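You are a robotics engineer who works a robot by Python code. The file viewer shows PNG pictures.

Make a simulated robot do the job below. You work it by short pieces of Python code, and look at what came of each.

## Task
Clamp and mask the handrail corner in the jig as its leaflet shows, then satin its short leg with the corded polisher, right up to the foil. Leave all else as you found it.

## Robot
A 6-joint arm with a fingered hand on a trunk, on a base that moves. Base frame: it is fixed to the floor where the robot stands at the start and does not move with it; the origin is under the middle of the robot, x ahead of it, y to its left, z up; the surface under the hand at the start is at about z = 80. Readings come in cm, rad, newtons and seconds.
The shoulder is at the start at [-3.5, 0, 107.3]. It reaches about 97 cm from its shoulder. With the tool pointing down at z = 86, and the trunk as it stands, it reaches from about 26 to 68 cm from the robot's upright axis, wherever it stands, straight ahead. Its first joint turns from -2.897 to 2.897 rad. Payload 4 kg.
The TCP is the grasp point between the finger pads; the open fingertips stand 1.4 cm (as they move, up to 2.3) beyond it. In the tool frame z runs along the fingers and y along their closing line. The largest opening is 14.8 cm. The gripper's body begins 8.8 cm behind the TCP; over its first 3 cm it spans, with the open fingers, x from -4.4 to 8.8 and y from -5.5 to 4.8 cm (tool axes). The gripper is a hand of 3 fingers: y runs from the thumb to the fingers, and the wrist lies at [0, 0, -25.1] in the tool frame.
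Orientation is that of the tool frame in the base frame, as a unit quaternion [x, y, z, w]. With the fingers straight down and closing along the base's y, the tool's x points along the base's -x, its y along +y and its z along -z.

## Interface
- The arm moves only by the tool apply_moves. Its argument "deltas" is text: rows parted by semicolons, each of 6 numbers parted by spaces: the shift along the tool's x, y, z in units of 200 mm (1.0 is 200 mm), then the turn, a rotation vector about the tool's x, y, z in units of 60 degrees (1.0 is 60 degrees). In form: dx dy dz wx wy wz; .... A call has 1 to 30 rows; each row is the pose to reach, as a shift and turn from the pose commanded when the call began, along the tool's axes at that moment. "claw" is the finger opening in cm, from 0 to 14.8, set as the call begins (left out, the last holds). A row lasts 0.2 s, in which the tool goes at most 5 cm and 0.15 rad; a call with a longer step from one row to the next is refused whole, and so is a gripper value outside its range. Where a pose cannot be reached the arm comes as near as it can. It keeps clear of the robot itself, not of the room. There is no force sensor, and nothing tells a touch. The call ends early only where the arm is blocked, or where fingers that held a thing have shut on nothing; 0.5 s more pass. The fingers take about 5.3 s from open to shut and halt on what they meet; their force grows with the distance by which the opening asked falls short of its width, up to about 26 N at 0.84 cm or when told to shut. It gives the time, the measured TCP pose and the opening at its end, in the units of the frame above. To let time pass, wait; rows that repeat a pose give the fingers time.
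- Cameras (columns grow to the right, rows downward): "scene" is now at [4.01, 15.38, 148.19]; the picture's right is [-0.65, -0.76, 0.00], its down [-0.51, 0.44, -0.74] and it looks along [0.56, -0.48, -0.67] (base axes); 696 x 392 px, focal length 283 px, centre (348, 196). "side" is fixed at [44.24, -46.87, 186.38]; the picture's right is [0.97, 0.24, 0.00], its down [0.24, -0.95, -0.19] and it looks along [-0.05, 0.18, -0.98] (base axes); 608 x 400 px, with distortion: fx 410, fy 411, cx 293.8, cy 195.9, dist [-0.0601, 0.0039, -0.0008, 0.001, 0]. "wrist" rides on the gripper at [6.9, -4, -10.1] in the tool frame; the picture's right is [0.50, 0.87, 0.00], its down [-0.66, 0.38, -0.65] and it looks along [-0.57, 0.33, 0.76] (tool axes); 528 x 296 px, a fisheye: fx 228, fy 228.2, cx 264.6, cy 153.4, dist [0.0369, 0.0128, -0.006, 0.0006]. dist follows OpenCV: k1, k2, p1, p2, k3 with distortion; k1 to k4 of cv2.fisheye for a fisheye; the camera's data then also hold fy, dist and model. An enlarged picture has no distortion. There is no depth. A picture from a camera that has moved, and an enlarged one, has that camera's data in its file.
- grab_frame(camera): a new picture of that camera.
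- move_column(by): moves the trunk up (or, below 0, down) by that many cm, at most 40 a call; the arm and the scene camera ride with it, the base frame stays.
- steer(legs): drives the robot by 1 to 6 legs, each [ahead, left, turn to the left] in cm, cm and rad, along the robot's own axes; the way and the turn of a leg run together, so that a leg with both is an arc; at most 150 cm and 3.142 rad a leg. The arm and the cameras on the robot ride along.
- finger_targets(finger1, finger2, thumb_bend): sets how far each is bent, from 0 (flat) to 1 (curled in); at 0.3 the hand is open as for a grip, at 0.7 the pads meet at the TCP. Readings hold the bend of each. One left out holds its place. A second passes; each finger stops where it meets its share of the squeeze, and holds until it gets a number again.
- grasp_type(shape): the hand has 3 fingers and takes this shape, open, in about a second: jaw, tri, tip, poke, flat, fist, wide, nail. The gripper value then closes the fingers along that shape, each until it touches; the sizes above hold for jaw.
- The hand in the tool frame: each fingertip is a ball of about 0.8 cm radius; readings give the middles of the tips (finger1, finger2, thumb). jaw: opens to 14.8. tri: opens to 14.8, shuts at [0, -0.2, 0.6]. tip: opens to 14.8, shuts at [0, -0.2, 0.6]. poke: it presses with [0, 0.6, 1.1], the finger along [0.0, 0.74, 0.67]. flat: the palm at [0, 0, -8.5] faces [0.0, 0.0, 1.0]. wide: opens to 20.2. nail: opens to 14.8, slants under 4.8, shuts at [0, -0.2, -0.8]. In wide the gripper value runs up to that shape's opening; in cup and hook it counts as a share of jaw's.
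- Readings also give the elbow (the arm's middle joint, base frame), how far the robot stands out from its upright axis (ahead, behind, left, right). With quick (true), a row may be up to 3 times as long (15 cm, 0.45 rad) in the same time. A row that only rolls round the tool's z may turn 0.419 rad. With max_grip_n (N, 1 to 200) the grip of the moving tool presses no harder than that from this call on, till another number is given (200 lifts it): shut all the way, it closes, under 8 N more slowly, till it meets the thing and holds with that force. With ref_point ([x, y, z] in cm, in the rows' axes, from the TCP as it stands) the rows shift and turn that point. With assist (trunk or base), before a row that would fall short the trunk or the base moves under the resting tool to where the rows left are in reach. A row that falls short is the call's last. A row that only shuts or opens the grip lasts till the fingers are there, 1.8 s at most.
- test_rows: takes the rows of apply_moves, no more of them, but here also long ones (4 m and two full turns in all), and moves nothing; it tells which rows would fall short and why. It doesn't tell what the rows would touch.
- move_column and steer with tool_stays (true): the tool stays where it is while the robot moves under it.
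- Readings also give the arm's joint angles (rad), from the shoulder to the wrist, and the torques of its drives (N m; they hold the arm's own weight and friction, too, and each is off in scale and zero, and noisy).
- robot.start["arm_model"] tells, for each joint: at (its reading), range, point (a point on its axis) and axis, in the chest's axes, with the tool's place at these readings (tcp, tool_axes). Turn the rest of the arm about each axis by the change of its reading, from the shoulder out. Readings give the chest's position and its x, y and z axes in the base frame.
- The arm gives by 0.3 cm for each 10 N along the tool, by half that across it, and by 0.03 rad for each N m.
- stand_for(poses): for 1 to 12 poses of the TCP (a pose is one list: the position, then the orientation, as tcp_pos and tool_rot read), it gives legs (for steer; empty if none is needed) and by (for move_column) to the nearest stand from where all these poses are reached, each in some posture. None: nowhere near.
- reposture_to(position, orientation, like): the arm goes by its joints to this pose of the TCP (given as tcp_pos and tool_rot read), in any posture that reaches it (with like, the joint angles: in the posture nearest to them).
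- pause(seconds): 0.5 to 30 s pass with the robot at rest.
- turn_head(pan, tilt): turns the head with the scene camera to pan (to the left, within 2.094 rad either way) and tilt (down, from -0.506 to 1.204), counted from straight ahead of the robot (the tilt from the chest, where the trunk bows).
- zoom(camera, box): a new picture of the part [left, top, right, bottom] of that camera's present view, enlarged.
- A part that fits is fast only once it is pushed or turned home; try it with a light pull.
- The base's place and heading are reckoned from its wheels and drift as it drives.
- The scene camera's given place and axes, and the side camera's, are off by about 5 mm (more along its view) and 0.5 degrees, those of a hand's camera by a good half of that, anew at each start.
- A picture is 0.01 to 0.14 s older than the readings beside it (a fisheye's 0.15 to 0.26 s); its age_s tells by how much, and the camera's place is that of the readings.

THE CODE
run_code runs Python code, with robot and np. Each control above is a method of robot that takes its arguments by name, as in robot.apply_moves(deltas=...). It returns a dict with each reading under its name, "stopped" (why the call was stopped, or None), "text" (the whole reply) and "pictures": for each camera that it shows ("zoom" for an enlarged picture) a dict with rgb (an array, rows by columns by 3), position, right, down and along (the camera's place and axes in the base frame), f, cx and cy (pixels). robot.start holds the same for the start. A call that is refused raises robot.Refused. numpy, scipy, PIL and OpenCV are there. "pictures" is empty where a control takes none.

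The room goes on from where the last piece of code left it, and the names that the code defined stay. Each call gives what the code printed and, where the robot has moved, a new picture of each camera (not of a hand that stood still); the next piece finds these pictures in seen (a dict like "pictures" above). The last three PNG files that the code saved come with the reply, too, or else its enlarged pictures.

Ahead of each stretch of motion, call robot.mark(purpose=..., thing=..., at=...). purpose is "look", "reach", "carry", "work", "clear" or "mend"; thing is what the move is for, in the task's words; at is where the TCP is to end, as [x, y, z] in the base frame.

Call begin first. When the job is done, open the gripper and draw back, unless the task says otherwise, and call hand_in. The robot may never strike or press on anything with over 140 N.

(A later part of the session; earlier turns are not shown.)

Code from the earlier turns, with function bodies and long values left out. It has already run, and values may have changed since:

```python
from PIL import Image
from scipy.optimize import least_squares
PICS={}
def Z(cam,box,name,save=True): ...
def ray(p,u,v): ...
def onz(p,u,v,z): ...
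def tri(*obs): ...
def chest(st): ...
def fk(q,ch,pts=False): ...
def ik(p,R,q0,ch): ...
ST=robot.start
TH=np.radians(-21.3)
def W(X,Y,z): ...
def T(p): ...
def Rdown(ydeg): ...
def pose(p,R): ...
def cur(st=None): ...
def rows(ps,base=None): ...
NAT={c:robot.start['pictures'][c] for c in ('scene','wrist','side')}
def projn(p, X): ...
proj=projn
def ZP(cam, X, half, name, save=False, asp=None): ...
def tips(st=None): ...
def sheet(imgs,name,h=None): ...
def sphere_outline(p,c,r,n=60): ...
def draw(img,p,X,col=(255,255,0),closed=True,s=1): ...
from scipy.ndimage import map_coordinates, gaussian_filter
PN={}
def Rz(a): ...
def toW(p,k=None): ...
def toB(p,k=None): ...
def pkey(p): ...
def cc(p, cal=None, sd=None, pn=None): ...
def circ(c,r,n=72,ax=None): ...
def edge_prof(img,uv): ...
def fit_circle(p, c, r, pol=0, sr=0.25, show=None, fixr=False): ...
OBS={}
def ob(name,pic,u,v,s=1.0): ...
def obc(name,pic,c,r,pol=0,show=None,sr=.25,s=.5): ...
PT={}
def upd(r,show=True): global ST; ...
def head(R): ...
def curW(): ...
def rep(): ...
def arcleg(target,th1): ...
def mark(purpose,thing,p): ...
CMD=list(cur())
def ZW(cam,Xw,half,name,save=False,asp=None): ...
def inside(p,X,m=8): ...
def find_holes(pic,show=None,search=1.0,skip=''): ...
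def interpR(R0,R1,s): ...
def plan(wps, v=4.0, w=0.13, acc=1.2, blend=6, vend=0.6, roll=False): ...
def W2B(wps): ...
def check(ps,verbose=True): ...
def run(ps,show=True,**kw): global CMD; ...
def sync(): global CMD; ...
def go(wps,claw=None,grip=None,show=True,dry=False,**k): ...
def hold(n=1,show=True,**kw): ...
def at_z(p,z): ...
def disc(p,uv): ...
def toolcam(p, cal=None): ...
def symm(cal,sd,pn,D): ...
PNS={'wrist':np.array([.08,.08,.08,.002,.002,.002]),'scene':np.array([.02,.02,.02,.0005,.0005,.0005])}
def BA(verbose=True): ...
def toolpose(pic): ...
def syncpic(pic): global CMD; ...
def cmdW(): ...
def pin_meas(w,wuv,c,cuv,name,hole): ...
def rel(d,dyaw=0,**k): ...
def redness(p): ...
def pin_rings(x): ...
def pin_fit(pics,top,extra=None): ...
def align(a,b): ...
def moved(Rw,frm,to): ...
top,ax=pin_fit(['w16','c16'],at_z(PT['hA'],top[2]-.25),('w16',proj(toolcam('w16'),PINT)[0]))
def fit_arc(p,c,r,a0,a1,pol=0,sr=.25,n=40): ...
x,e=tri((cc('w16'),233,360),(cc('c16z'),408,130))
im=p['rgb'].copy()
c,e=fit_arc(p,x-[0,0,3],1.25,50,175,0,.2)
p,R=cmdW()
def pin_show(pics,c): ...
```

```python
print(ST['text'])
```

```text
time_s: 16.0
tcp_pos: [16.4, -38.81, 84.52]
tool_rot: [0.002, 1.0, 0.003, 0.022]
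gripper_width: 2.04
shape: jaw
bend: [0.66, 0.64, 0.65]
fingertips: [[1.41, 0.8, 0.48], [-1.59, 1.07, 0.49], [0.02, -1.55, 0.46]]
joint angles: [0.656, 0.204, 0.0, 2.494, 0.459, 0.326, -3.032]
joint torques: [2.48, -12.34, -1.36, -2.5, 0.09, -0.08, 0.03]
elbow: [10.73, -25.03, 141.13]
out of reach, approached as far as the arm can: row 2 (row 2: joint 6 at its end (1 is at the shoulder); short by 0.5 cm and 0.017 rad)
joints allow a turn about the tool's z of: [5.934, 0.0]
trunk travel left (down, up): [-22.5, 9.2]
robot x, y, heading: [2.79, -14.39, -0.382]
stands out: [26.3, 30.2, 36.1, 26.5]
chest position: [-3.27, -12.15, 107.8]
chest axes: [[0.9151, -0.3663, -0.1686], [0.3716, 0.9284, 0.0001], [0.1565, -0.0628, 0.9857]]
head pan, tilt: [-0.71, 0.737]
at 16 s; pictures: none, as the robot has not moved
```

```python
def run(ps,show=True,**kw):
    global CMD,SHORT
    SHORT=False
    for i in range(0,len(ps),30):
        r=robot.apply_moves(deltas=rows(ps[i:i+30]),**kw);CMD=list(ps[i:i+30][-1]);upd(r,False);kw.pop('claw',None)
        ex=[l for l in r['text'].split('\n') if l.split(':')[0] not in robot.start and not l.startswith('joints allow')]
        if ex: print('!!',ex)
        if r['stopped'] or 'out of reach' in r['text']:
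            SHORT=True;print('!! SHORT',r['stopped']);rep();sync();return r
    if show: rep()
    return r
p=cc('w17');c,e=fit_arc(p,PT['hA'],.8,185,275,1,.25);off=PT['hA']-c;print(T(off),e)
p['position']=p['position']+off
x,e=tri((p,235,378),(cc('c17z'),403.6,101.6));print(T(x),e,T(PT['hA']))
go([moved(Rz(np.radians(-10)),x,at_z(PT['hA'],x[2]-.05)),moved(Rz(np.radians(-12)),x,at_z(PT['hA'],x[2]-.6))],v=.5,blend=.05)
ZW('scene',x-[0,0,2],18,'c18z');ZW('wrist',at_z(PT['hA'],83.5),50,'w18')
pin_show(['c18z','w18'],at_z(PT['hA'],x[2]-.6))
```

```text
[0.143 0.252 0.   ] 0.004020601481151909
[ 29.319 -30.309  85.6  ] [0.02, 0.02] [ 29.298 -30.321  81.408]
rows 3 max err 0.00 qmin [ 0.647  0.217  0.     2.502  0.5    0.273 -2.966] qmax [ 0.651  0.234  0.     2.507  0.533  0.297 -2.894] qend [ 0.647  0.234  0.     2.507  0.533  0.273 -2.894]
t 17.1 stopped None | TCP(table) [ 29.165 -30.613  83.96 ] head 98.7 z-axis [ 0.032  0.011 -0.999] meas-cmd [ 0.044 -0.064  0.531] rot err [-0.001  0.012  0.005] w 2.04
  tips [[1.41, 0.8, 0.48], [-1.6, 0.96, 0.41], [0.02, -1.55, 0.46]] bend [0.66, 0.64, 0.65]
  q [0.648, 0.218, 0.0, 2.501, 0.457, 0.298, -2.813] tq [2.24, -12.64, -1.9, -2.48, 0.01, -0.15, -0.03] chest [-3.26, -12.12, 107.8] base [2.79, -14.39, -0.382]
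at 17 s; pictures: scene, wrist, side, fit.png
```

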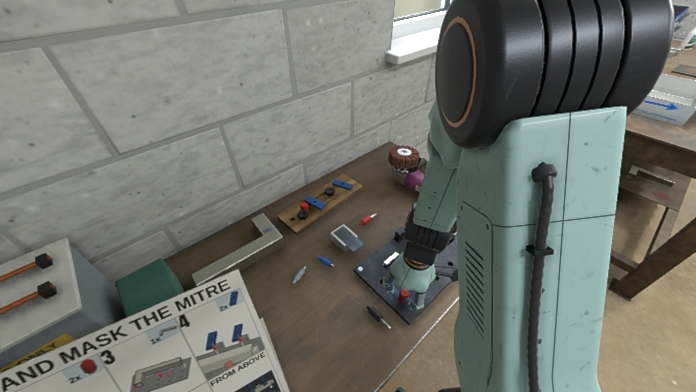

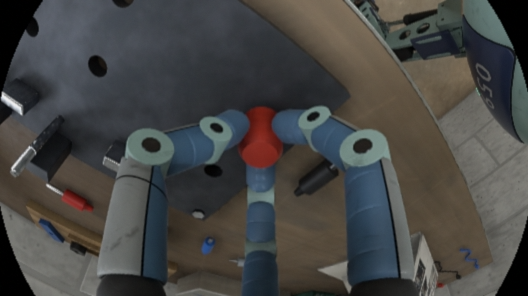

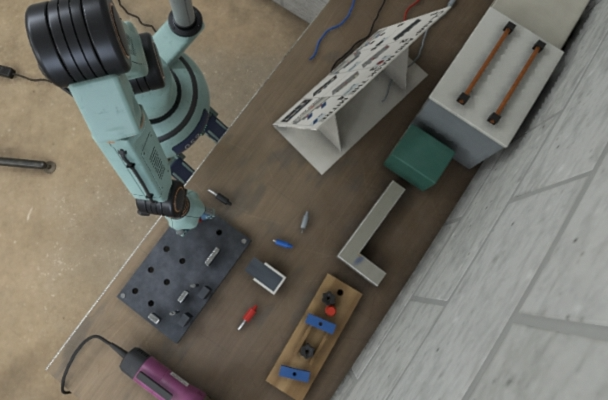

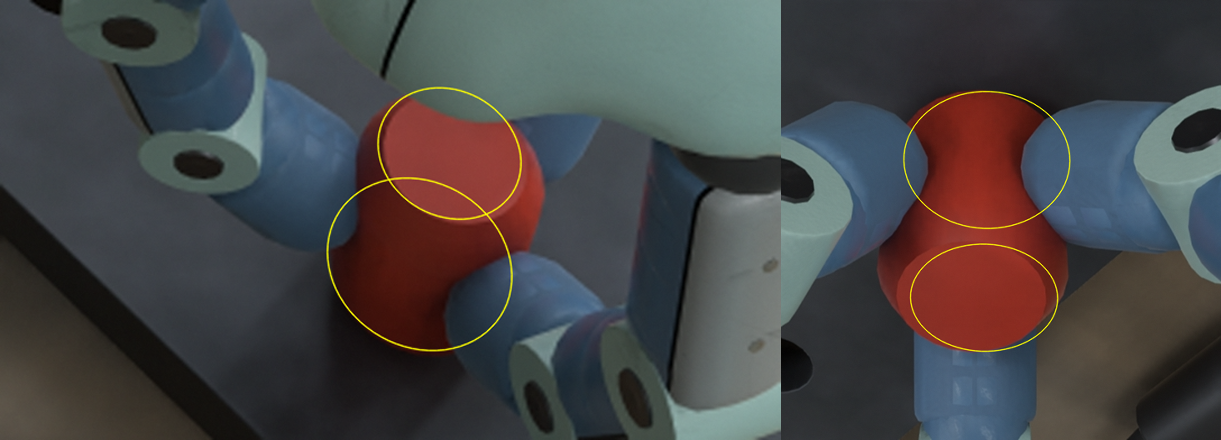

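```python
sync()
rel((.02,.04,-1.3),v=.45)
ZW('scene',x-[0,0,2.5],18,'c19z');ZW('wrist',at_z(PT['hA'],83.2),50,'w19')
pin_show(['c19z','w19'],PT['hA']+[0,0,3])
```

```text
rows 3 max err 0.00 qmin [ 0.638  0.234  0.     2.497  0.476  0.259 -2.874] qmax [ 0.642  0.262  0.     2.498  0.525  0.285 -2.827] qend [ 0.638  0.262  0.     2.498  0.525  0.259 -2.874]
t 18.1 stopped None | TCP(table) [ 29.07  -30.478  83.37 ] head 98.7 z-axis [ 0.035  0.007 -0.999] meas-cmd [-0.115  0.094  0.71 ] rot err [ 0.004 -0.002 -0.   ] w 2.1
  tips [[1.31, 0.97, 0.34], [-1.58, 0.98, 0.47], [-0.02, -1.46, 0.54]] bend [0.67, 0.64, 0.65]
  q [0.646, 0.237, 0.0, 2.503, 0.497, 0.274, -2.855] tq [2.95, -6.45, -1.68, 0.47, 0.0, -0.22, -0.04] chest [-3.21, -12.04, 107.81] base [2.79, -14.39, -0.382]
at 18 s; pictures: scene, wrist, side, fit.png
```

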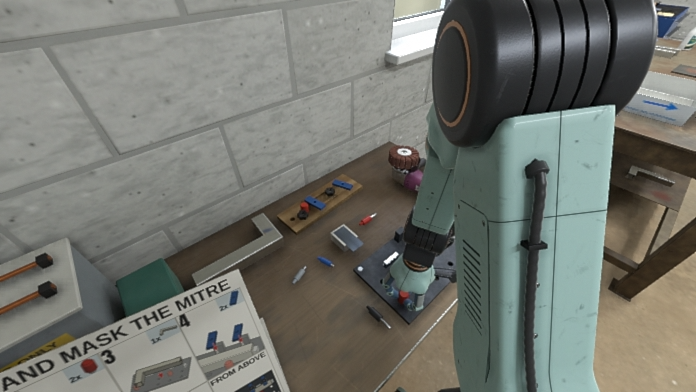

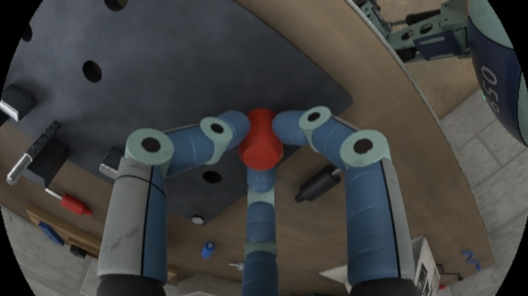

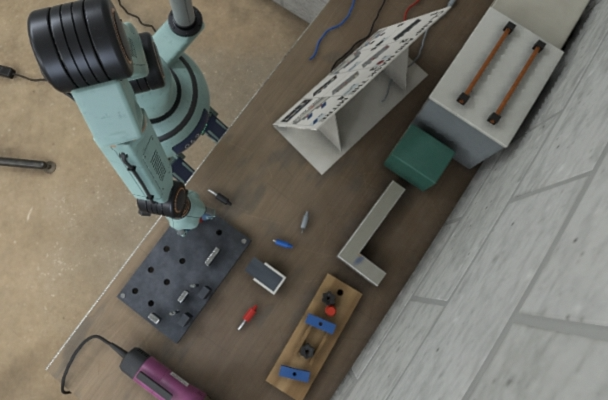

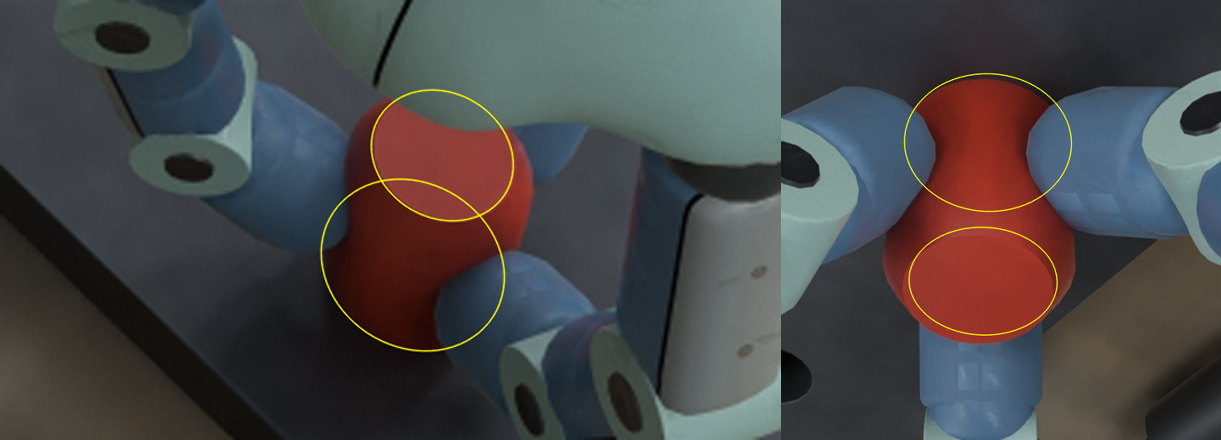

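```python
mark('work','light pull on the first pin',at_z(PT['hA'],83.6))
rel((-.08,.06,1.0),v=.5)
ZW('scene',x-[0,0,2.5],18,'c19z');ZW('wrist',at_z(PT['hA'],83.2),50,'w19')
pin_show(['c19z','w19'],PT['hA']+[0,0,3])
```

```text
rows 3 max err 0.00 qmin [ 0.642  0.23   0.     2.498  0.472  0.27  -2.857] qmax [ 0.644  0.251  0.     2.499  0.505  0.288 -2.826] qend [ 0.644  0.23   0.     2.499  0.472  0.288 -2.826]
t 19.0 stopped None | TCP(table) [ 29.114 -30.482  83.74 ] head 98.8 z-axis [ 0.033  0.007 -0.999] meas-cmd [0.01  0.031 0.08 ] rot err [ 0.004 -0.    -0.002] w 2.08
  tips [[1.42, 0.81, 0.51], [-1.56, 1.06, 0.61], [0.02, -1.61, 0.47]] bend [0.66, 0.64, 0.65]
  q [0.644, 0.227, 0.0, 2.506, 0.48, 0.283, -2.836] tq [2.43, -12.09, -1.38, -1.16, 0.14, 0.39, -0.06] chest [-3.11, -12.13, 107.79] base [2.79, -14.39, -0.382]
at 19 s; pictures: scene, wrist, side, fit.png
```

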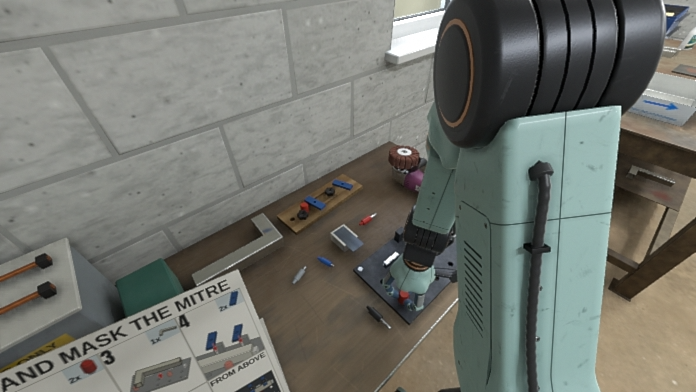

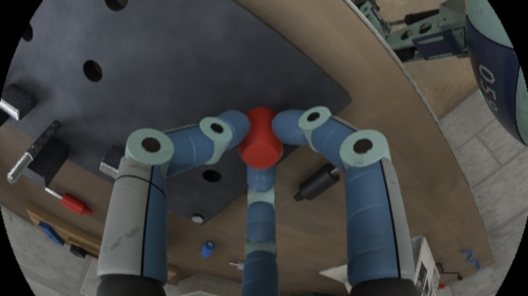

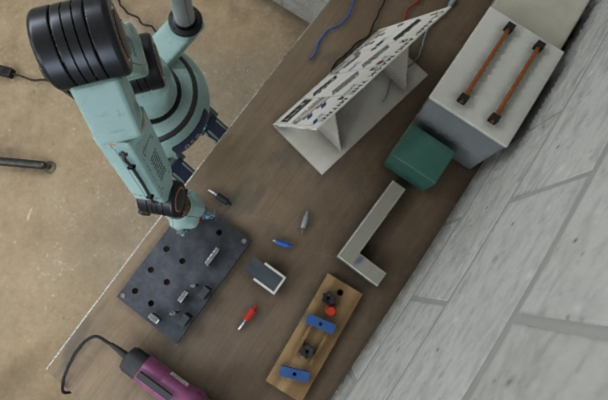

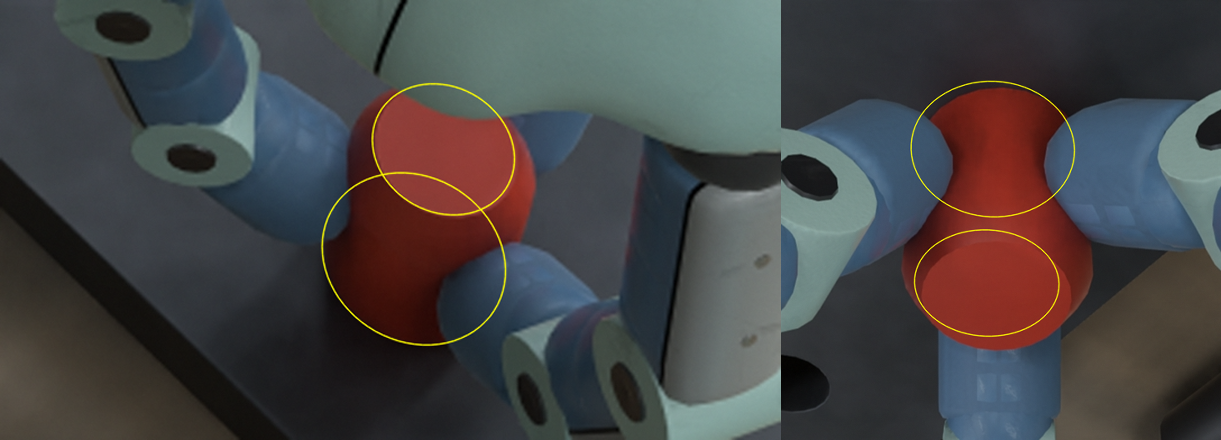

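```python
rel((0,0,.35),v=.5)
ZW('scene',x-[0,0,2.5],18,'c19z');ZW('wrist',at_z(PT['hA'],83.2),50,'w19')
pin_show(['c19z','w19'],PT['hA']+[0,0,3])
```

```text
rows 1 max err 0.00 qmin [ 0.647  0.215  0.     2.502  0.458  0.298 -2.813] qmax [ 0.647  0.215  0.     2.502  0.458  0.298 -2.813] qend [ 0.647  0.215  0.     2.502  0.458  0.298 -2.813]
t 19.6 stopped None | TCP(table) [ 28.971 -30.612  84.   ] head 98.8 z-axis [ 0.035  0.009 -0.999] meas-cmd [-0.133 -0.1   -0.01 ] rot err [ 0.002 -0.002 -0.002] w 2.07
  tips [[1.42, 0.81, 0.51], [-1.56, 1.06, 0.61], [0.02, -1.61, 0.47]] bend [0.66, 0.64, 0.65]
  q [0.649, 0.215, 0.0, 2.505, 0.463, 0.297, -2.82] tq [3.4, -12.36, -1.6, -1.76, 0.05, 0.21, -0.06] chest [-3.1, -12.13, 107.8] base [2.79, -14.39, -0.382]
at 20 s; pictures: scene, wrist, side, fit.png
```

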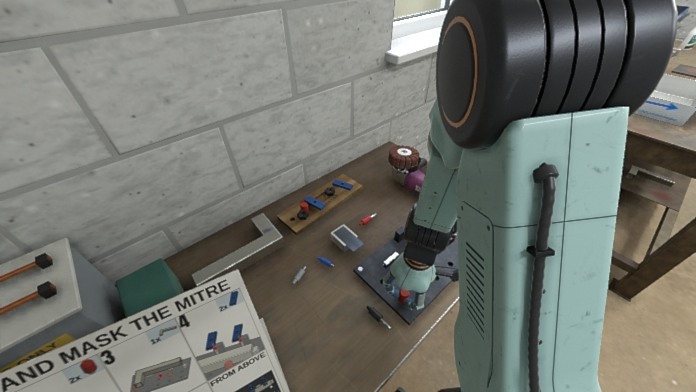

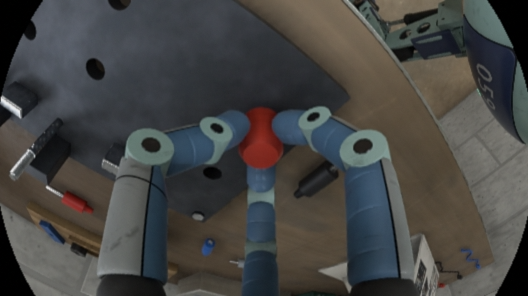

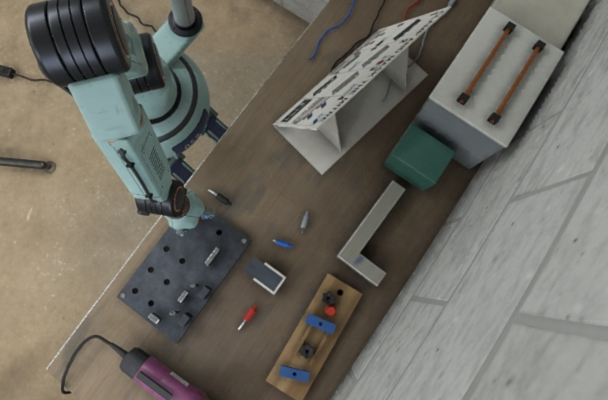

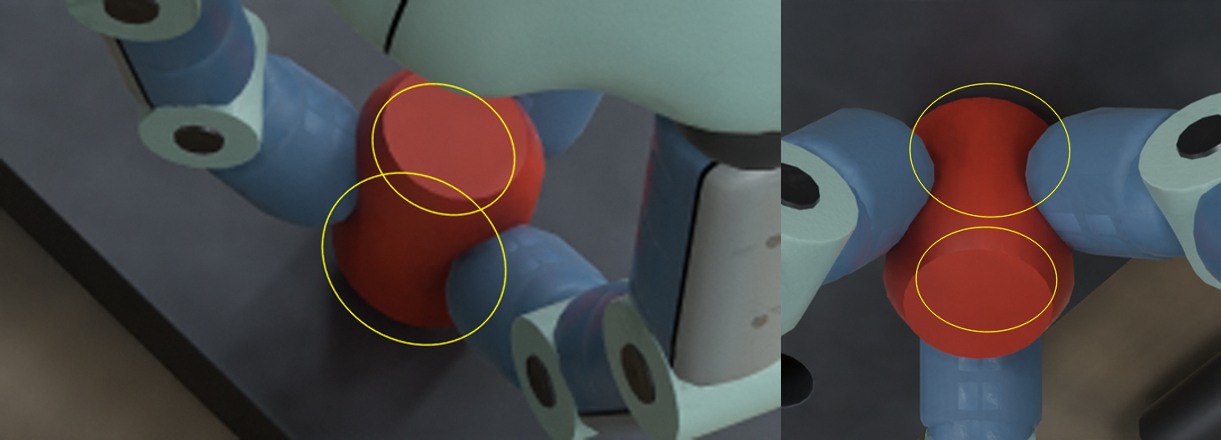

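```python
def locate(cam,tag,skip='',half=None,pts=None):
    # fix this rest's camera pose from the jig holes, points held fixed
    NAT.pop(cam,None);obs=[]
    for k in 'ABCDEFGH':
        if k in skip: continue
        n=NAT.get(cam) or robot.grab_frame(camera=cam)['pictures'][cam];NAT[cam]=n
        X=toB(PT['h'+k]);d=X-n['position']
        if not inside(n,X,12) or d@n['along']/np.linalg.norm(d)<.5: continue
        nm=tag+k;ZW(cam,PT['h'+k],half or (40 if cam=='wrist' else 30),nm)
        o=find_holes(nm,search=.4,skip='ABCDEFGH'.replace(k,''))
        if o: obs.append((nm,PT['h'+k],np.array(OBS.pop(('h'+k,nm))[:2]),k))
    if not obs: print('no holes',cam);return
    key=pkey(PICS[obs[0][0]]);sg=PNS[cam]*(1.3 if cam=='wrist' else 3)
    f=lambda x:np.concatenate([(proj(cc(n,pn={key:x}),X)[0]-uv)/1.0 for n,X,uv,k in obs]+[x/sg])
    s=least_squares(f,np.zeros(6),loss='cauchy',f_scale=3,x_scale=sg);s=least_squares(f,least_squares(f,np.zeros(6),x_scale=sg).x,loss='cauchy',f_scale=2,x_scale=sg);PN[key]=s.x;LOC[key]=obs
    print(cam,'holes',''.join(o[3] for o in obs),'pn',s.x,'res',s.fun[:-6].round(1))
LOC={}
mark('mend','first red locating pin, press home again',at_z(PT['hA'],83.3))
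p,R=cmdW();go([(p+W(.08,.03,1.1),R),(p+W(.1,.04,-1.6),R)],v=.6,blend=.01)
locate('wrist','w20',skip='A');locate('scene','c20',skip='A')
ZW('scene',x-[0,0,2.5],18,'c20z');ZW('wrist',at_z(PT['hA'],83.2),50,'w20')
pin_show(['c20z','w20'],PT['hA']+[0,0,3])
```

```text
rows 7 max err 0.00 qmin [ 0.638  0.181  0.     2.498  0.409  0.25  -2.897] qmax [ 0.648  0.269  0.     2.502  0.546  0.333 -2.763] qend [ 0.638  0.269  0.     2.502  0.546  0.25  -2.897]
t 21.3 stopped None | TCP(table) [ 29.16  -30.518  83.48 ] head 98.8 z-axis [ 0.038  0.006 -0.999] meas-cmd [-0.044 -0.045  1.07 ] rot err [ 0.005 -0.005 -0.002] w 2.12
  tips [[1.39, 0.87, 0.38], [-1.56, 1.01, 0.44], [0.02, -1.53, 0.43]] bend [0.67, 0.65, 0.65]
  q [0.639, 0.237, 0.0, 2.505, 0.501, 0.269, -2.852] tq [1.56, -3.23, -1.42, 2.34, 0.22, 0.57, -0.04] chest [-3.14, -12.02, 107.8] base [2.79, -14.39, -0.382]
wrist holes BD pn [-0.022 -0.059  0.056  0.001  0.    -0.001] res [ 0.  -0.2 -0.1  0.2]
scene holes BCEF pn [-0.007 -0.012 -0.013  0.     0.     0.001] res [-0.9 -1.   1.2  0.8  0.4 -0.9 -0.7  3.8]
at 21 s; pictures: scene, wrist, side, fit.png
```

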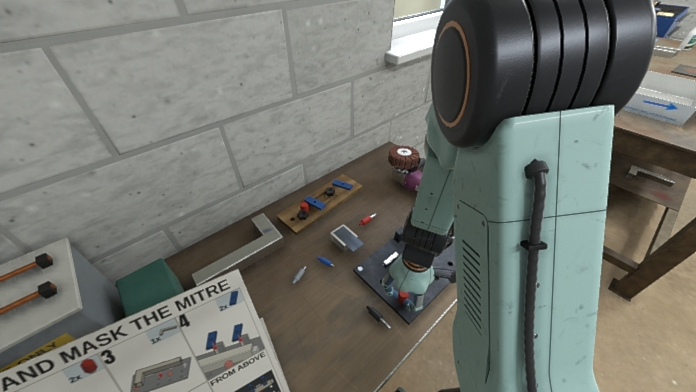

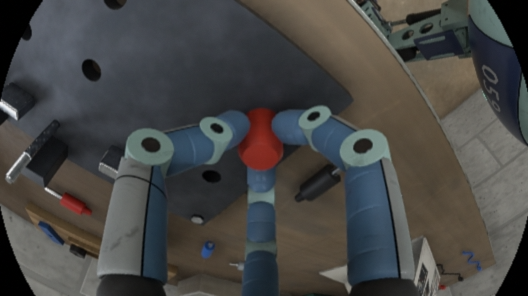

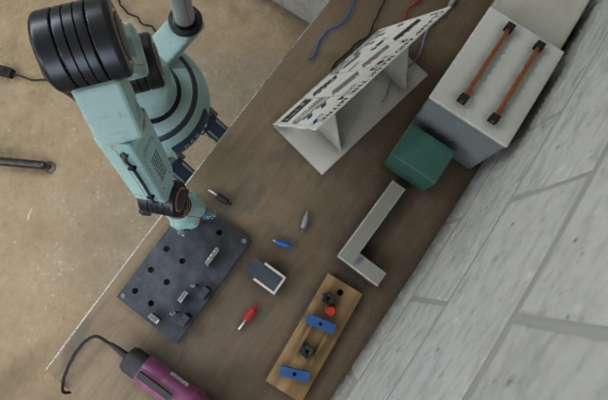

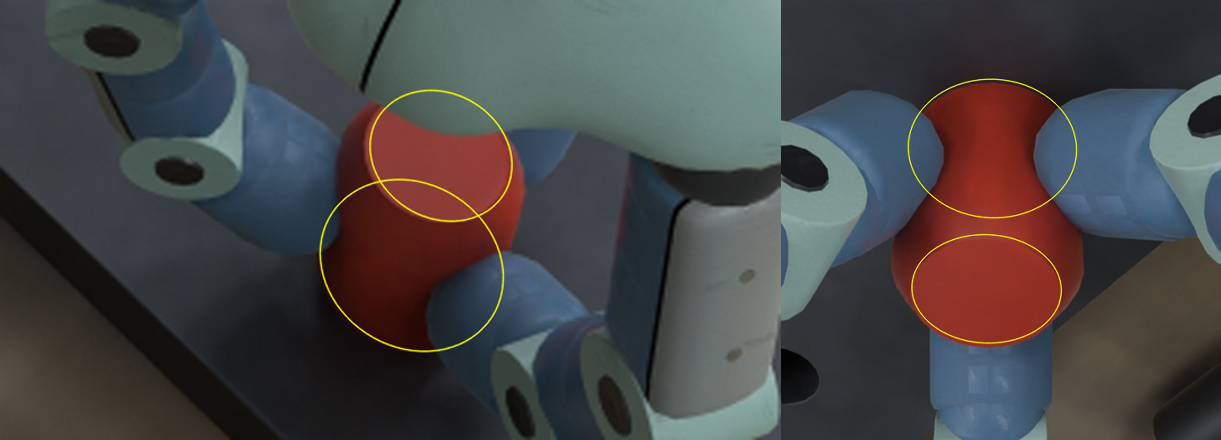

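```python
def pin_top(w,c,g):
    l=[]
    for n in (w,c):
        p=cc(n);img=gaussian_filter(p['rgb'].astype(float),(1,1,0));best=(-1,None)
        for dx in np.arange(-.45,.46,.03):
            for dy in np.arange(-.45,.46,.03):
                q=g+[dx,dy,0];s=np.clip(np.linalg.norm(edge_prof(img,proj(p,circ(q,.97,48)))-edge_prof(img,proj(p,circ(q,.89,48))),axis=1),0,12).mean()
                if s>best[0]: best=(s,q)
        q,r,e=fit_circle(p,best[1],.935,0,.06);l.append((p,*proj(p,q)[0]));print(n,round(r,3),round(e,3),end='; ')
    x,e=tri(*l);print('top',T(x),e);return x
x=pin_top('w20','c20z',PT['hA']+[0,0,3])
mark('work','light pull on the first pin',at_z(PT['hA'],83.8))
rel((-.04,-.02,1.0),v=.6,show=False)
rel((0,0,.5),v=.2,grip=2)
locate('wrist','w21',skip='A');locate('scene','c21',skip='A')
ZW('scene',x-[0,0,1.5],18,'c21z');ZW('wrist',at_z(PT['hA'],83.2),50,'w21')
x=pin_top('w21','c21z',x);pin_show(['c21z','w21'],x)
```

```text
w20 0.953 0.004; c20z 0.949 0.005; top [ 29.349 -30.274  84.405] [0.01, 0.01]
rows 3 max err 0.00 qmin [ 0.642  0.225  0.     2.503  0.471  0.278 -2.84 ] qmax [ 0.643  0.236  0.     2.503  0.488  0.288 -2.823] qend [ 0.643  0.225  0.     2.503  0.471  0.288 -2.823]
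t 23.1 stopped None | TCP(table) [ 29.177 -30.533  83.93 ] head 98.8 z-axis [ 0.033  0.009 -0.999] meas-cmd [ 0.012 -0.04   0.02 ] rot err [ 0.002 -0.    -0.002] w 1.96
  tips [[1.51, 0.93, 0.6], [-1.68, 1.06, 0.76], [0.02, -1.89, 0.63]] bend [0.65, 0.63, 0.65]
  q [0.641, 0.218, 0.0, 2.501, 0.456, 0.295, -2.806] tq [2.43, -12.18, -1.52, -2.77, 0.19, 0.06, -0.05] chest [-3.11, -12.16, 108.0] base [2.79, -14.39, -0.382]
wrist holes BD pn [ 0.102 -0.13   0.069  0.     0.001  0.001] res [-0.1  0.   0.2 -0.2]
scene holes BCEF pn [-0.    -0.004 -0.008  0.    -0.    -0.   ] res [-0.  -0.1  0.2  0.3  0.5  0.3 -5.  -0.5]
w21 0.988 0.005; c21z 0.953 0.006; top [ 29.389 -30.286  84.732] [0.0, 0.0]
at 23 s; pictures: scene, wrist, side, fit.png
```

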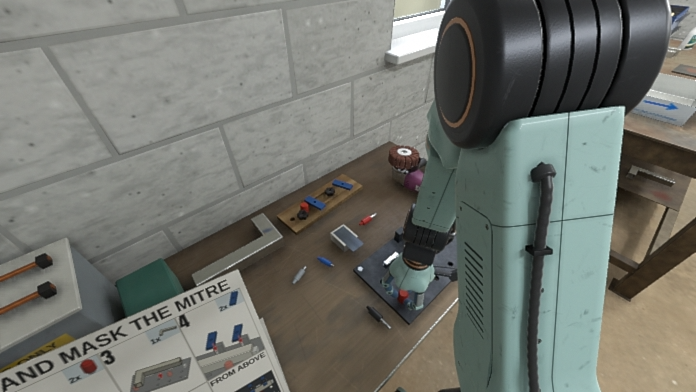

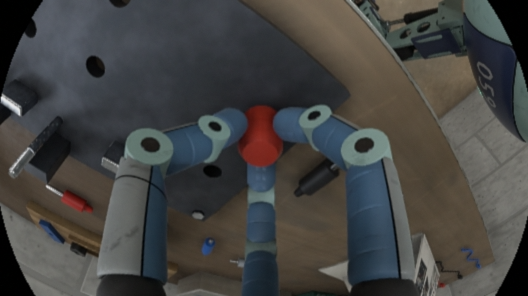

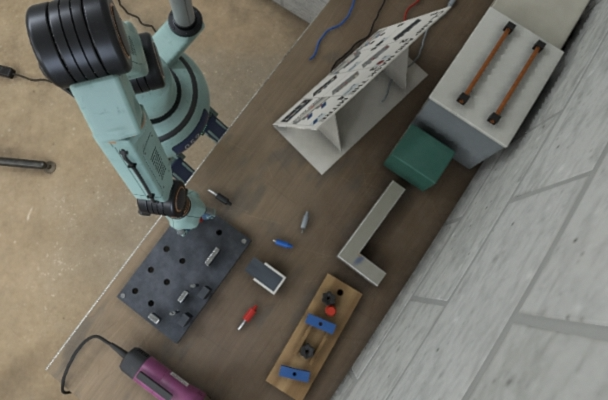

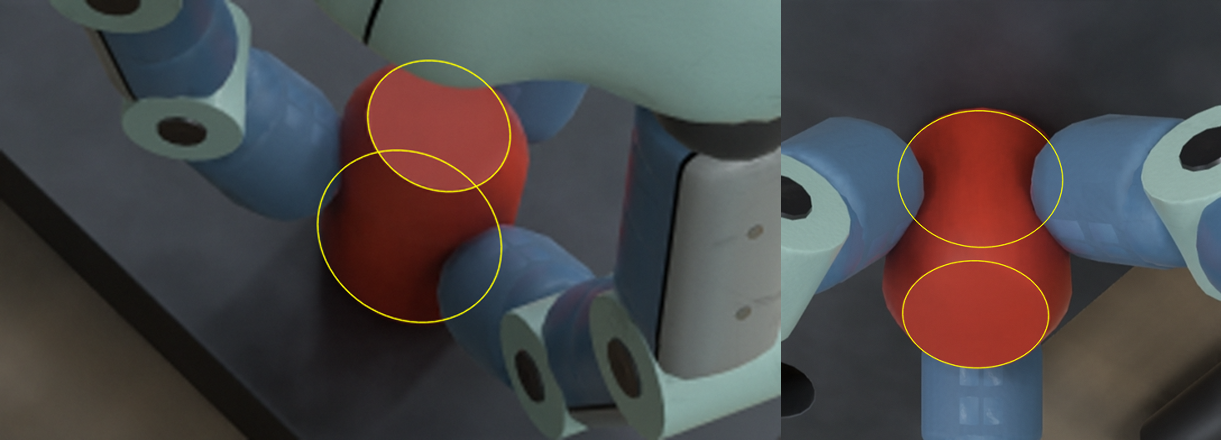

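```python
mark('carry','first red locating pin, seated',at_z(PT['hA'],83.4))
rel((-.06,-.03,-.5),v=.4,show=False)
mark('clear','first red locating pin',at_z(PT['hA'],89))
hold(1,claw=3.15,grip=200)
sync();p,R=cmdW()
mark('reach','second red locating pin',at_z(PT['pin2'],84.3))
go([(at_z(p,91),R),(at_z(PT['pin2'],91),Rdown(136)),(at_z(PT['pin2'],87),Rdown(136))],blend=[4,3])
ZW('wrist',at_z(PT['pin2'],84.5),85,'w22',True)
```

```text
t 25.0 stopped None | TCP(table) [ 29.142 -30.525  83.35 ] head 98.8 z-axis [ 0.033  0.009 -0.999] meas-cmd [ 0.037 -0.002 -0.06 ] rot err [ 0.002 -0.    -0.002] w 3.06
  tips [[2.04, 1.27, 0.59], [-2.06, 1.2, 0.56], [-0.03, -2.26, 0.63]] bend [0.62, 0.61, 0.62]
  q [0.642, 0.234, 0.0, 2.501, 0.48, 0.281, -2.834] tq [2.45, -12.41, -1.63, -1.81, 0.14, 0.03, -0.11] chest [-3.11, -12.16, 108.0] base [2.79, -14.39, -0.382]
rows 19 max err 0.00 qmin [ 0.244  0.046  0.     0.904  0.044  0.287 -2.824] qmax [ 0.656  0.899  0.     2.503  0.469  1.207 -2.505] qend [ 0.244  0.899  0.     0.918  0.044  1.161 -2.646]
t 29.3 stopped None | TCP(table) [ 69.882 -29.408  87.34 ] head 135.9 z-axis [-0.001  0.002 -1.   ] meas-cmd [-0.197  0.229  0.34 ] rot err [-0.002 -0.     0.002] w 3.09
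  tips [[2.07, 1.21, 0.54], [-2.06, 1.2, 0.56], [-0.03, -2.26, 0.63]] bend [0.62, 0.62, 0.62]
  q [0.243, 0.89, 0.0, 0.922, 0.044, 1.168, -2.644] tq [2.59, -25.02, -1.73, -6.43, 0.09, 0.14, -0.04] chest [-3.11, -12.16, 108.0] base [2.79, -14.39, -0.382]
at 29 s; pictures: scene, wrist, side, w22.png
```

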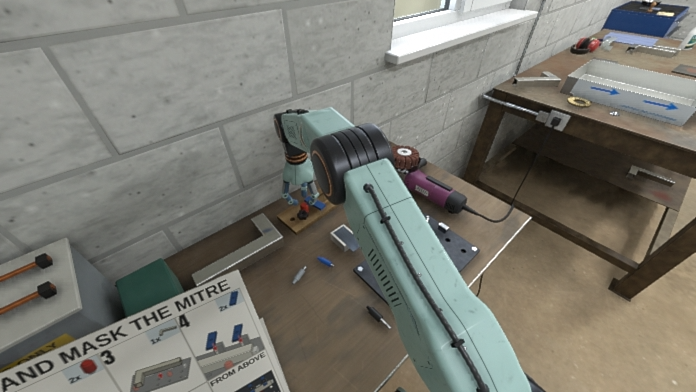

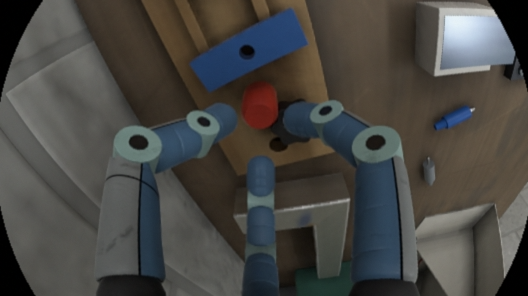

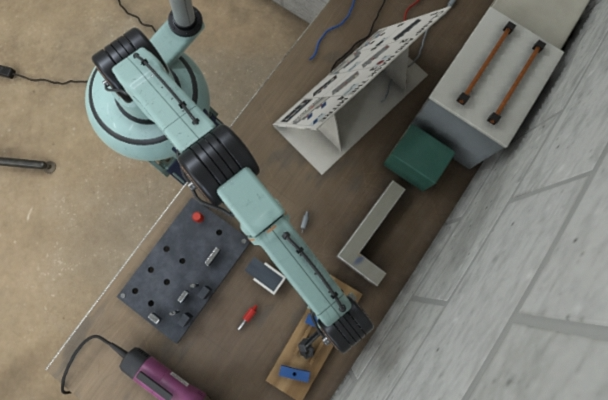

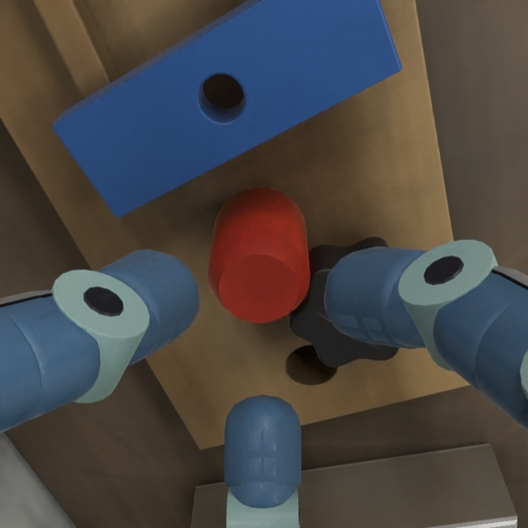

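```python
def pnp(pic,l,sig=1.5):
    key=pkey(PICS[pic]);sg=PNS[key[0]]*1.3
    f=lambda x:np.concatenate([(proj(cc(pic,pn={key:x}),PT[n] if isinstance(n,str) else n)[0]-uv)/sig for n,uv in l]+[x/sg])
    s=least_squares(f,np.zeros(6),x_scale=sg);PN[key]=s.x;print('pn',s.x,'res',(s.fun[:-6]*sig).round(1))
p=cc('w22');print(obc('pin2','w22',onz(p,257,288,84.7),.94,0,None,.08,1.0))
for n,uv in dict(strap1=(222,100.5),st1a=(402,69),st1b=(119,217),trayFL=(201,449)).items(): ob(n,'w22',*uv,2)
for k in [k for k in OBS if k[1] in('w16','w16b','w15b')]: OBS.pop(k)
BA()
for n in ('pin2','strap1','st1a','st1b','knob1','hF'): print(n,T(PT[n]))
t,R=toolpose('w22');print(T(t),'pin in tool',R.T@(PT['pin2']-t))
syncpic('w22')
g=PT['pin2']+W(0,.12,0)
go([(at_z(g,86.3),Rdown(136)),(at_z(g,84.25),Rdown(136))],v=1.2,blend=.5)
ZW('wrist',at_z(PT['pin2'],84),80,'w23',True)
```

```text
(array([ 54.496, -53.018,  84.7  ]), np.float64(0.949), 0.005)
cost 22.804503333643083 179
side [-0.149  0.047 -0.149  0.458 -0.457 -0.108] +- [0.379 0.4   0.338 0.392 0.352 0.214]
scene [-0.21  -0.156  0.82  -1.112 -0.126 -0.31 ] +- [0.185 0.26  0.218 0.219 0.199 0.153]
wrist [ 0.234  0.005 -0.009  0.076 -0.12   0.358] +- [0.039 0.216 0.256 0.225 0.24  0.178]
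{0: array([0., 0., 0.]), 1: array([-0.079, -0.238, -0.004])}
pin2 [ 70.062 -29.631  84.719]
strap1 [ 69.794 -33.624  83.561]
st1a [ 66.061 -33.287  83.622]
st1b [ 73.007 -31.686  83.474]
knob1 [ 67.947 -27.585  83.694]
hF [ 32.583 -48.158  81.435]
[ 69.993 -29.448  87.268] pin in tool [ 0.08  -0.181  2.549]
rows 4 max err 0.00 qmin [ 0.241  0.899  0.     0.924  0.044  1.113 -2.645] qmax [ 0.242  0.932  0.     0.932  0.045  1.155 -2.643] qend [ 0.241  0.932  0.     0.932  0.045  1.113 -2.645]
t 30.5 stopped None | TCP(table) [ 70.051 -29.441  84.11 ] head 135.9 z-axis [-0.003  0.001 -1.   ] meas-cmd [-0.011  0.07  -0.14 ] rot err [-0.002  0.002  0.002] w 3.13
  tips [[2.07, 1.21, 0.54], [-2.06, 1.2, 0.56], [-0.03, -2.26, 0.63]] bend [0.62, 0.62, 0.62]
  q [0.241, 0.935, 0.0, 0.923, 0.045, 1.121, -2.644] tq [2.2, -25.95, -1.37, -5.84, 0.15, 0.01, -0.03] chest [-3.1, -12.17, 108.0] base [2.79, -14.39, -0.382]
at 30 s; pictures: scene, wrist, side, w23.png
```

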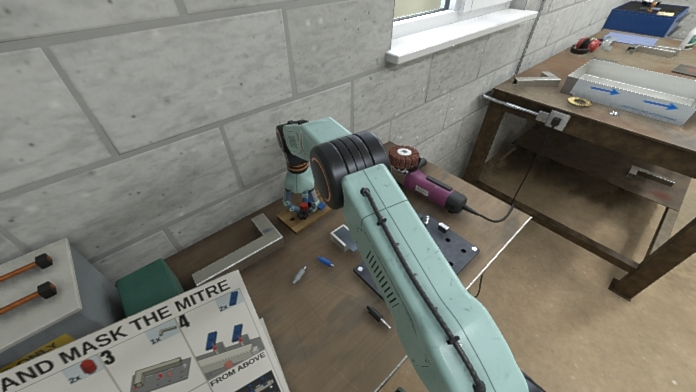

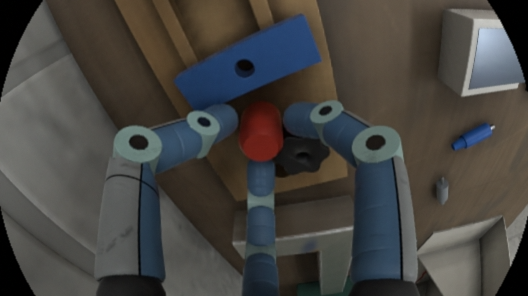

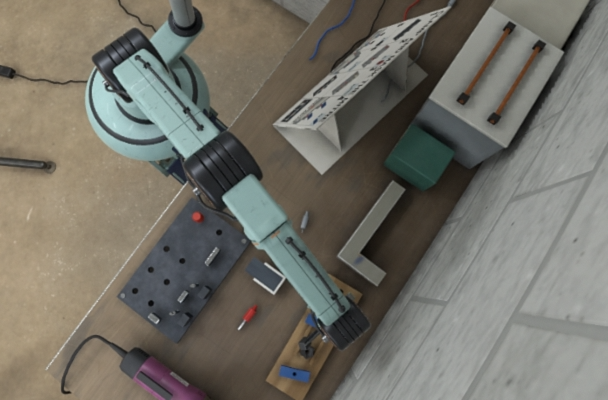

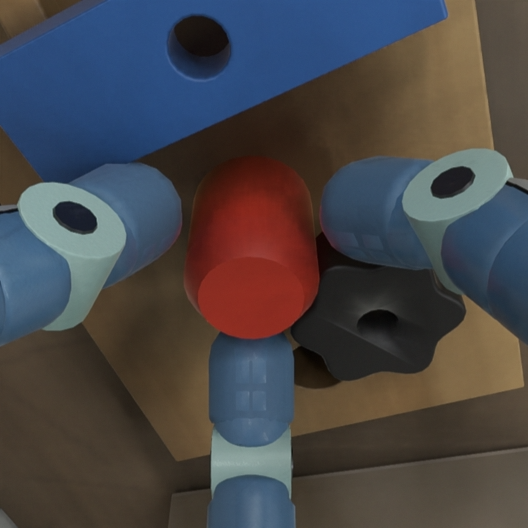

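```python
pt=toolcam('w23');c,r,e=fit_circle(pt,onz(pt,251,297,-.55),.94,0,.08);print('pin in tool',c,r,e)
d=CMD[1]@np.array([c[0],c[1],0])*.4
run([(CMD[0]+d,CMD[1])]*3,claw=0)
assert 1.7<ST['gripper_width']<2.5
p0,R0=cmdW()
mark('carry','second red locating pin to its hole in the jig',at_z(PT['hF'],83.7))
go([(at_z(p0,91),R0),(W(45,-42.5,93.5),Rdown(103)),(at_z(PT['hF'],93),Rdown(88)),(at_z(PT['hF'],85.7),Rdown(88))],blend=[3.2,8,3])
locate('wrist','w24',skip='A');locate('scene','c24',skip='AF')
g=curW()[0]+[0,0,.75]
ZW('scene',g-[0,0,1.5],18,'c24z');ZW('wrist',g-[0,0,1.5],55,'w24')
x=pin_top('w24','c24z',g);pin_show(['c24z','w24'],x);print('hole',T(PT['hF']))
```

```text
pin in tool [ 0.067 -0.026 -0.55 ] 0.9603822443784068 0.004486456848976423
t 31.6 stopped None | TCP(table) [ 70.104 -29.635  84.24 ] head 135.9 z-axis [-0.001  0.002 -1.   ] meas-cmd [ 0.054 -0.097 -0.01 ] rot err [-0.002 -0.     0.002] w 2.03
  tips [[1.72, 0.96, 0.64], [-1.71, 1.04, 0.51], [-0.04, -1.83, 0.56]] bend [0.64, 0.64, 0.65]
  q [0.243, 0.937, 0.0, 0.918, 0.045, 1.122, -2.644] tq [2.22, -25.3, -1.51, -6.04, 0.22, 0.09, -0.02] chest [-3.12, -12.16, 108.0] base [2.79, -14.39, -0.382]
rows 20 max err 0.00 qmin [ 0.242  0.313  0.     0.918  0.044  0.603 -2.645] qmax [ 0.914  0.924  0.     2.001  0.235  1.196 -2.538] qend [ 0.902  0.445  0.     2.001  0.235  0.603 -2.64 ]
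t 36.1 stopped None | TCP(table) [ 32.839 -48.347  85.29 ] head 88.1 z-axis [ 0.002  0.    -1.   ] meas-cmd [ 0.257 -0.187 -0.41 ] rot err [-0.    -0.002 -0.002] w 1.87
  tips [[1.64, 0.98, 0.75], [-1.71, 1.04, 0.51], [-0.04, -1.83, 0.56]] bend [0.63, 0.64, 0.65]
  q [0.901, 0.454, 0.0, 1.991, 0.239, 0.604, -2.644] tq [3.73, -17.46, -1.63, -4.06, 0.22, -0.04, -0.05] chest [-3.11, -12.16, 108.0] base [2.79, -14.39, -0.382]
wrist holes CEFH pn [-0.036 -0.03  -0.099  0.001 -0.001  0.001] res [ 0.2  0.7 -0.1  0.2  0.2 -1.1 -0.4  0.2]
scene holes BCDEG pn [-0.003 -0.002 -0.005  0.     0.     0.   ] res [-0.3 -0.1 -0.1  0.2  0.3 -0.   0.   0.   0.  -0.1]
w24 0.946 0.004; c24z 0.954 0.008; top [ 32.789 -48.184  85.984] [0.03, 0.03]
hole [ 32.583 -48.158  81.435]
at 36 s; pictures: scene, wrist, side, fit.png
```

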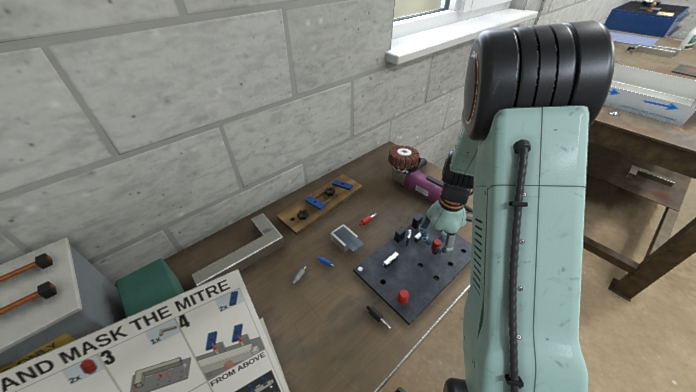

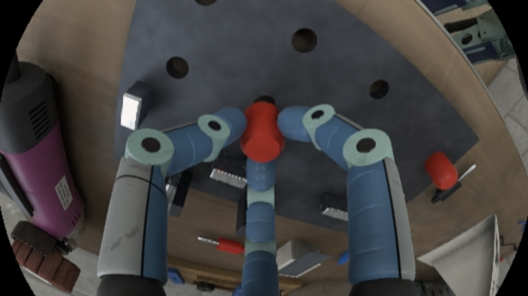

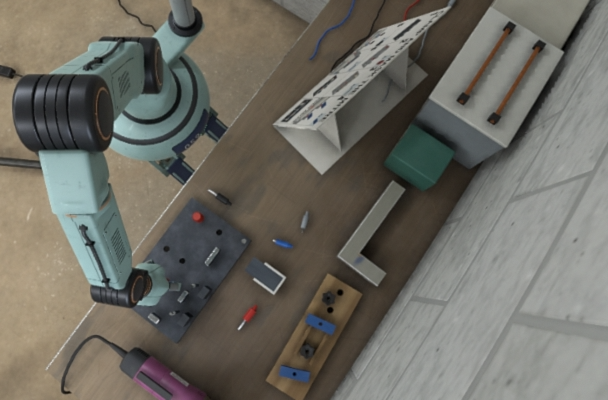

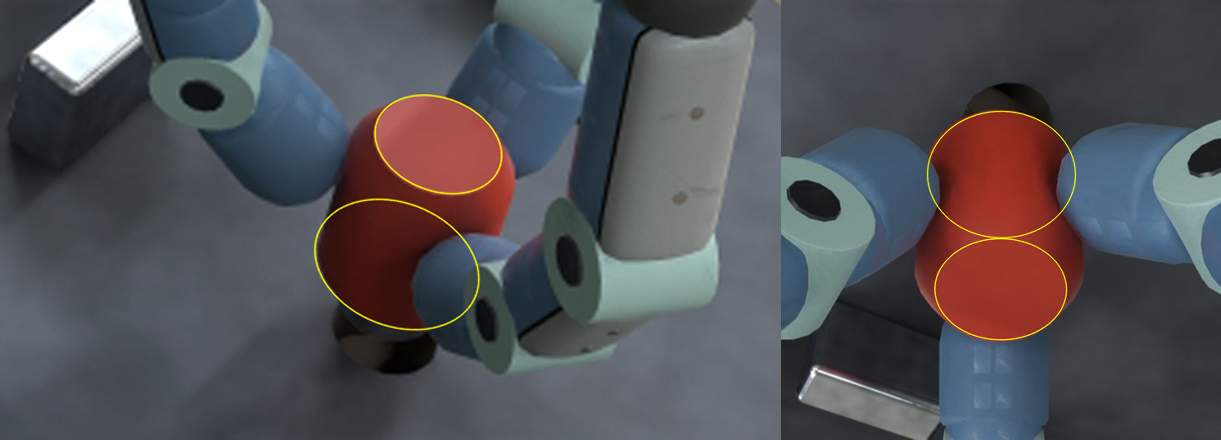

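```python
sync();p,R=cmdW();d=PT['hF']-x;d[2]=0
go([(p+d-[0,0,.15],R),(p+d-[0,0,1.8],R)],v=.45,blend=.05)
locate('wrist','w25',skip='AF');locate('scene','c25',skip='AF')
g=PT['hF']+[0,0,3]
ZW('scene',g-[0,0,1.5],18,'c25z');ZW('wrist',g-[0,0,1.5],55,'w25')
x=pin_top('w25','c25z',g);pin_show(['c25z','w25'],x);print('hole',T(PT['hF']))
```

```text
rows 5 max err 0.00 qmin [ 0.898  0.462  0.     1.998  0.244  0.555 -2.661] qmax [ 0.903  0.494  0.     2.     0.256  0.589 -2.651] qend [ 0.898  0.494  0.     2.     0.256  0.555 -2.661]
t 37.5 stopped None | TCP(table) [ 32.405 -48.332  83.73 ] head 88.1 z-axis [ 0.004  0.001 -1.   ] meas-cmd [-0.229 -0.012  0.24 ] rot err [-0.    -0.002 -0.   ] w 1.91
  tips [[1.55, 0.99, 0.72], [-1.82, 1.06, 0.74], [-0.03, -1.58, 0.64]] bend [0.64, 0.63, 0.65]
  q [0.904, 0.483, 0.0, 2.002, 0.257, 0.564, -2.665] tq [3.61, -15.66, -1.56, -2.66, -0.02, -0.2, -0.04] chest [-3.1, -12.14, 108.0] base [2.79, -14.39, -0.382]
wrist holes CEH pn [-0.051 -0.055  0.042  0.     0.001 -0.001] res [ 0.1  0.  -0.3 -0.2  0.2  0.1]
scene holes BCDEG pn [-0.003 -0.003 -0.005  0.     0.     0.   ] res [-0.2 -0.1 -0.1  0.3  0.2 -0.1 -0.   0.1  0.1 -0.2]
w25 0.953 0.026; c25z 0.956 0.018; top [ 32.407 -47.938  84.402] [0.39, 0.39]
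hole [ 32.583 -48.158  81.435]
at 37 s; pictures: scene, wrist, side, fit.png
```

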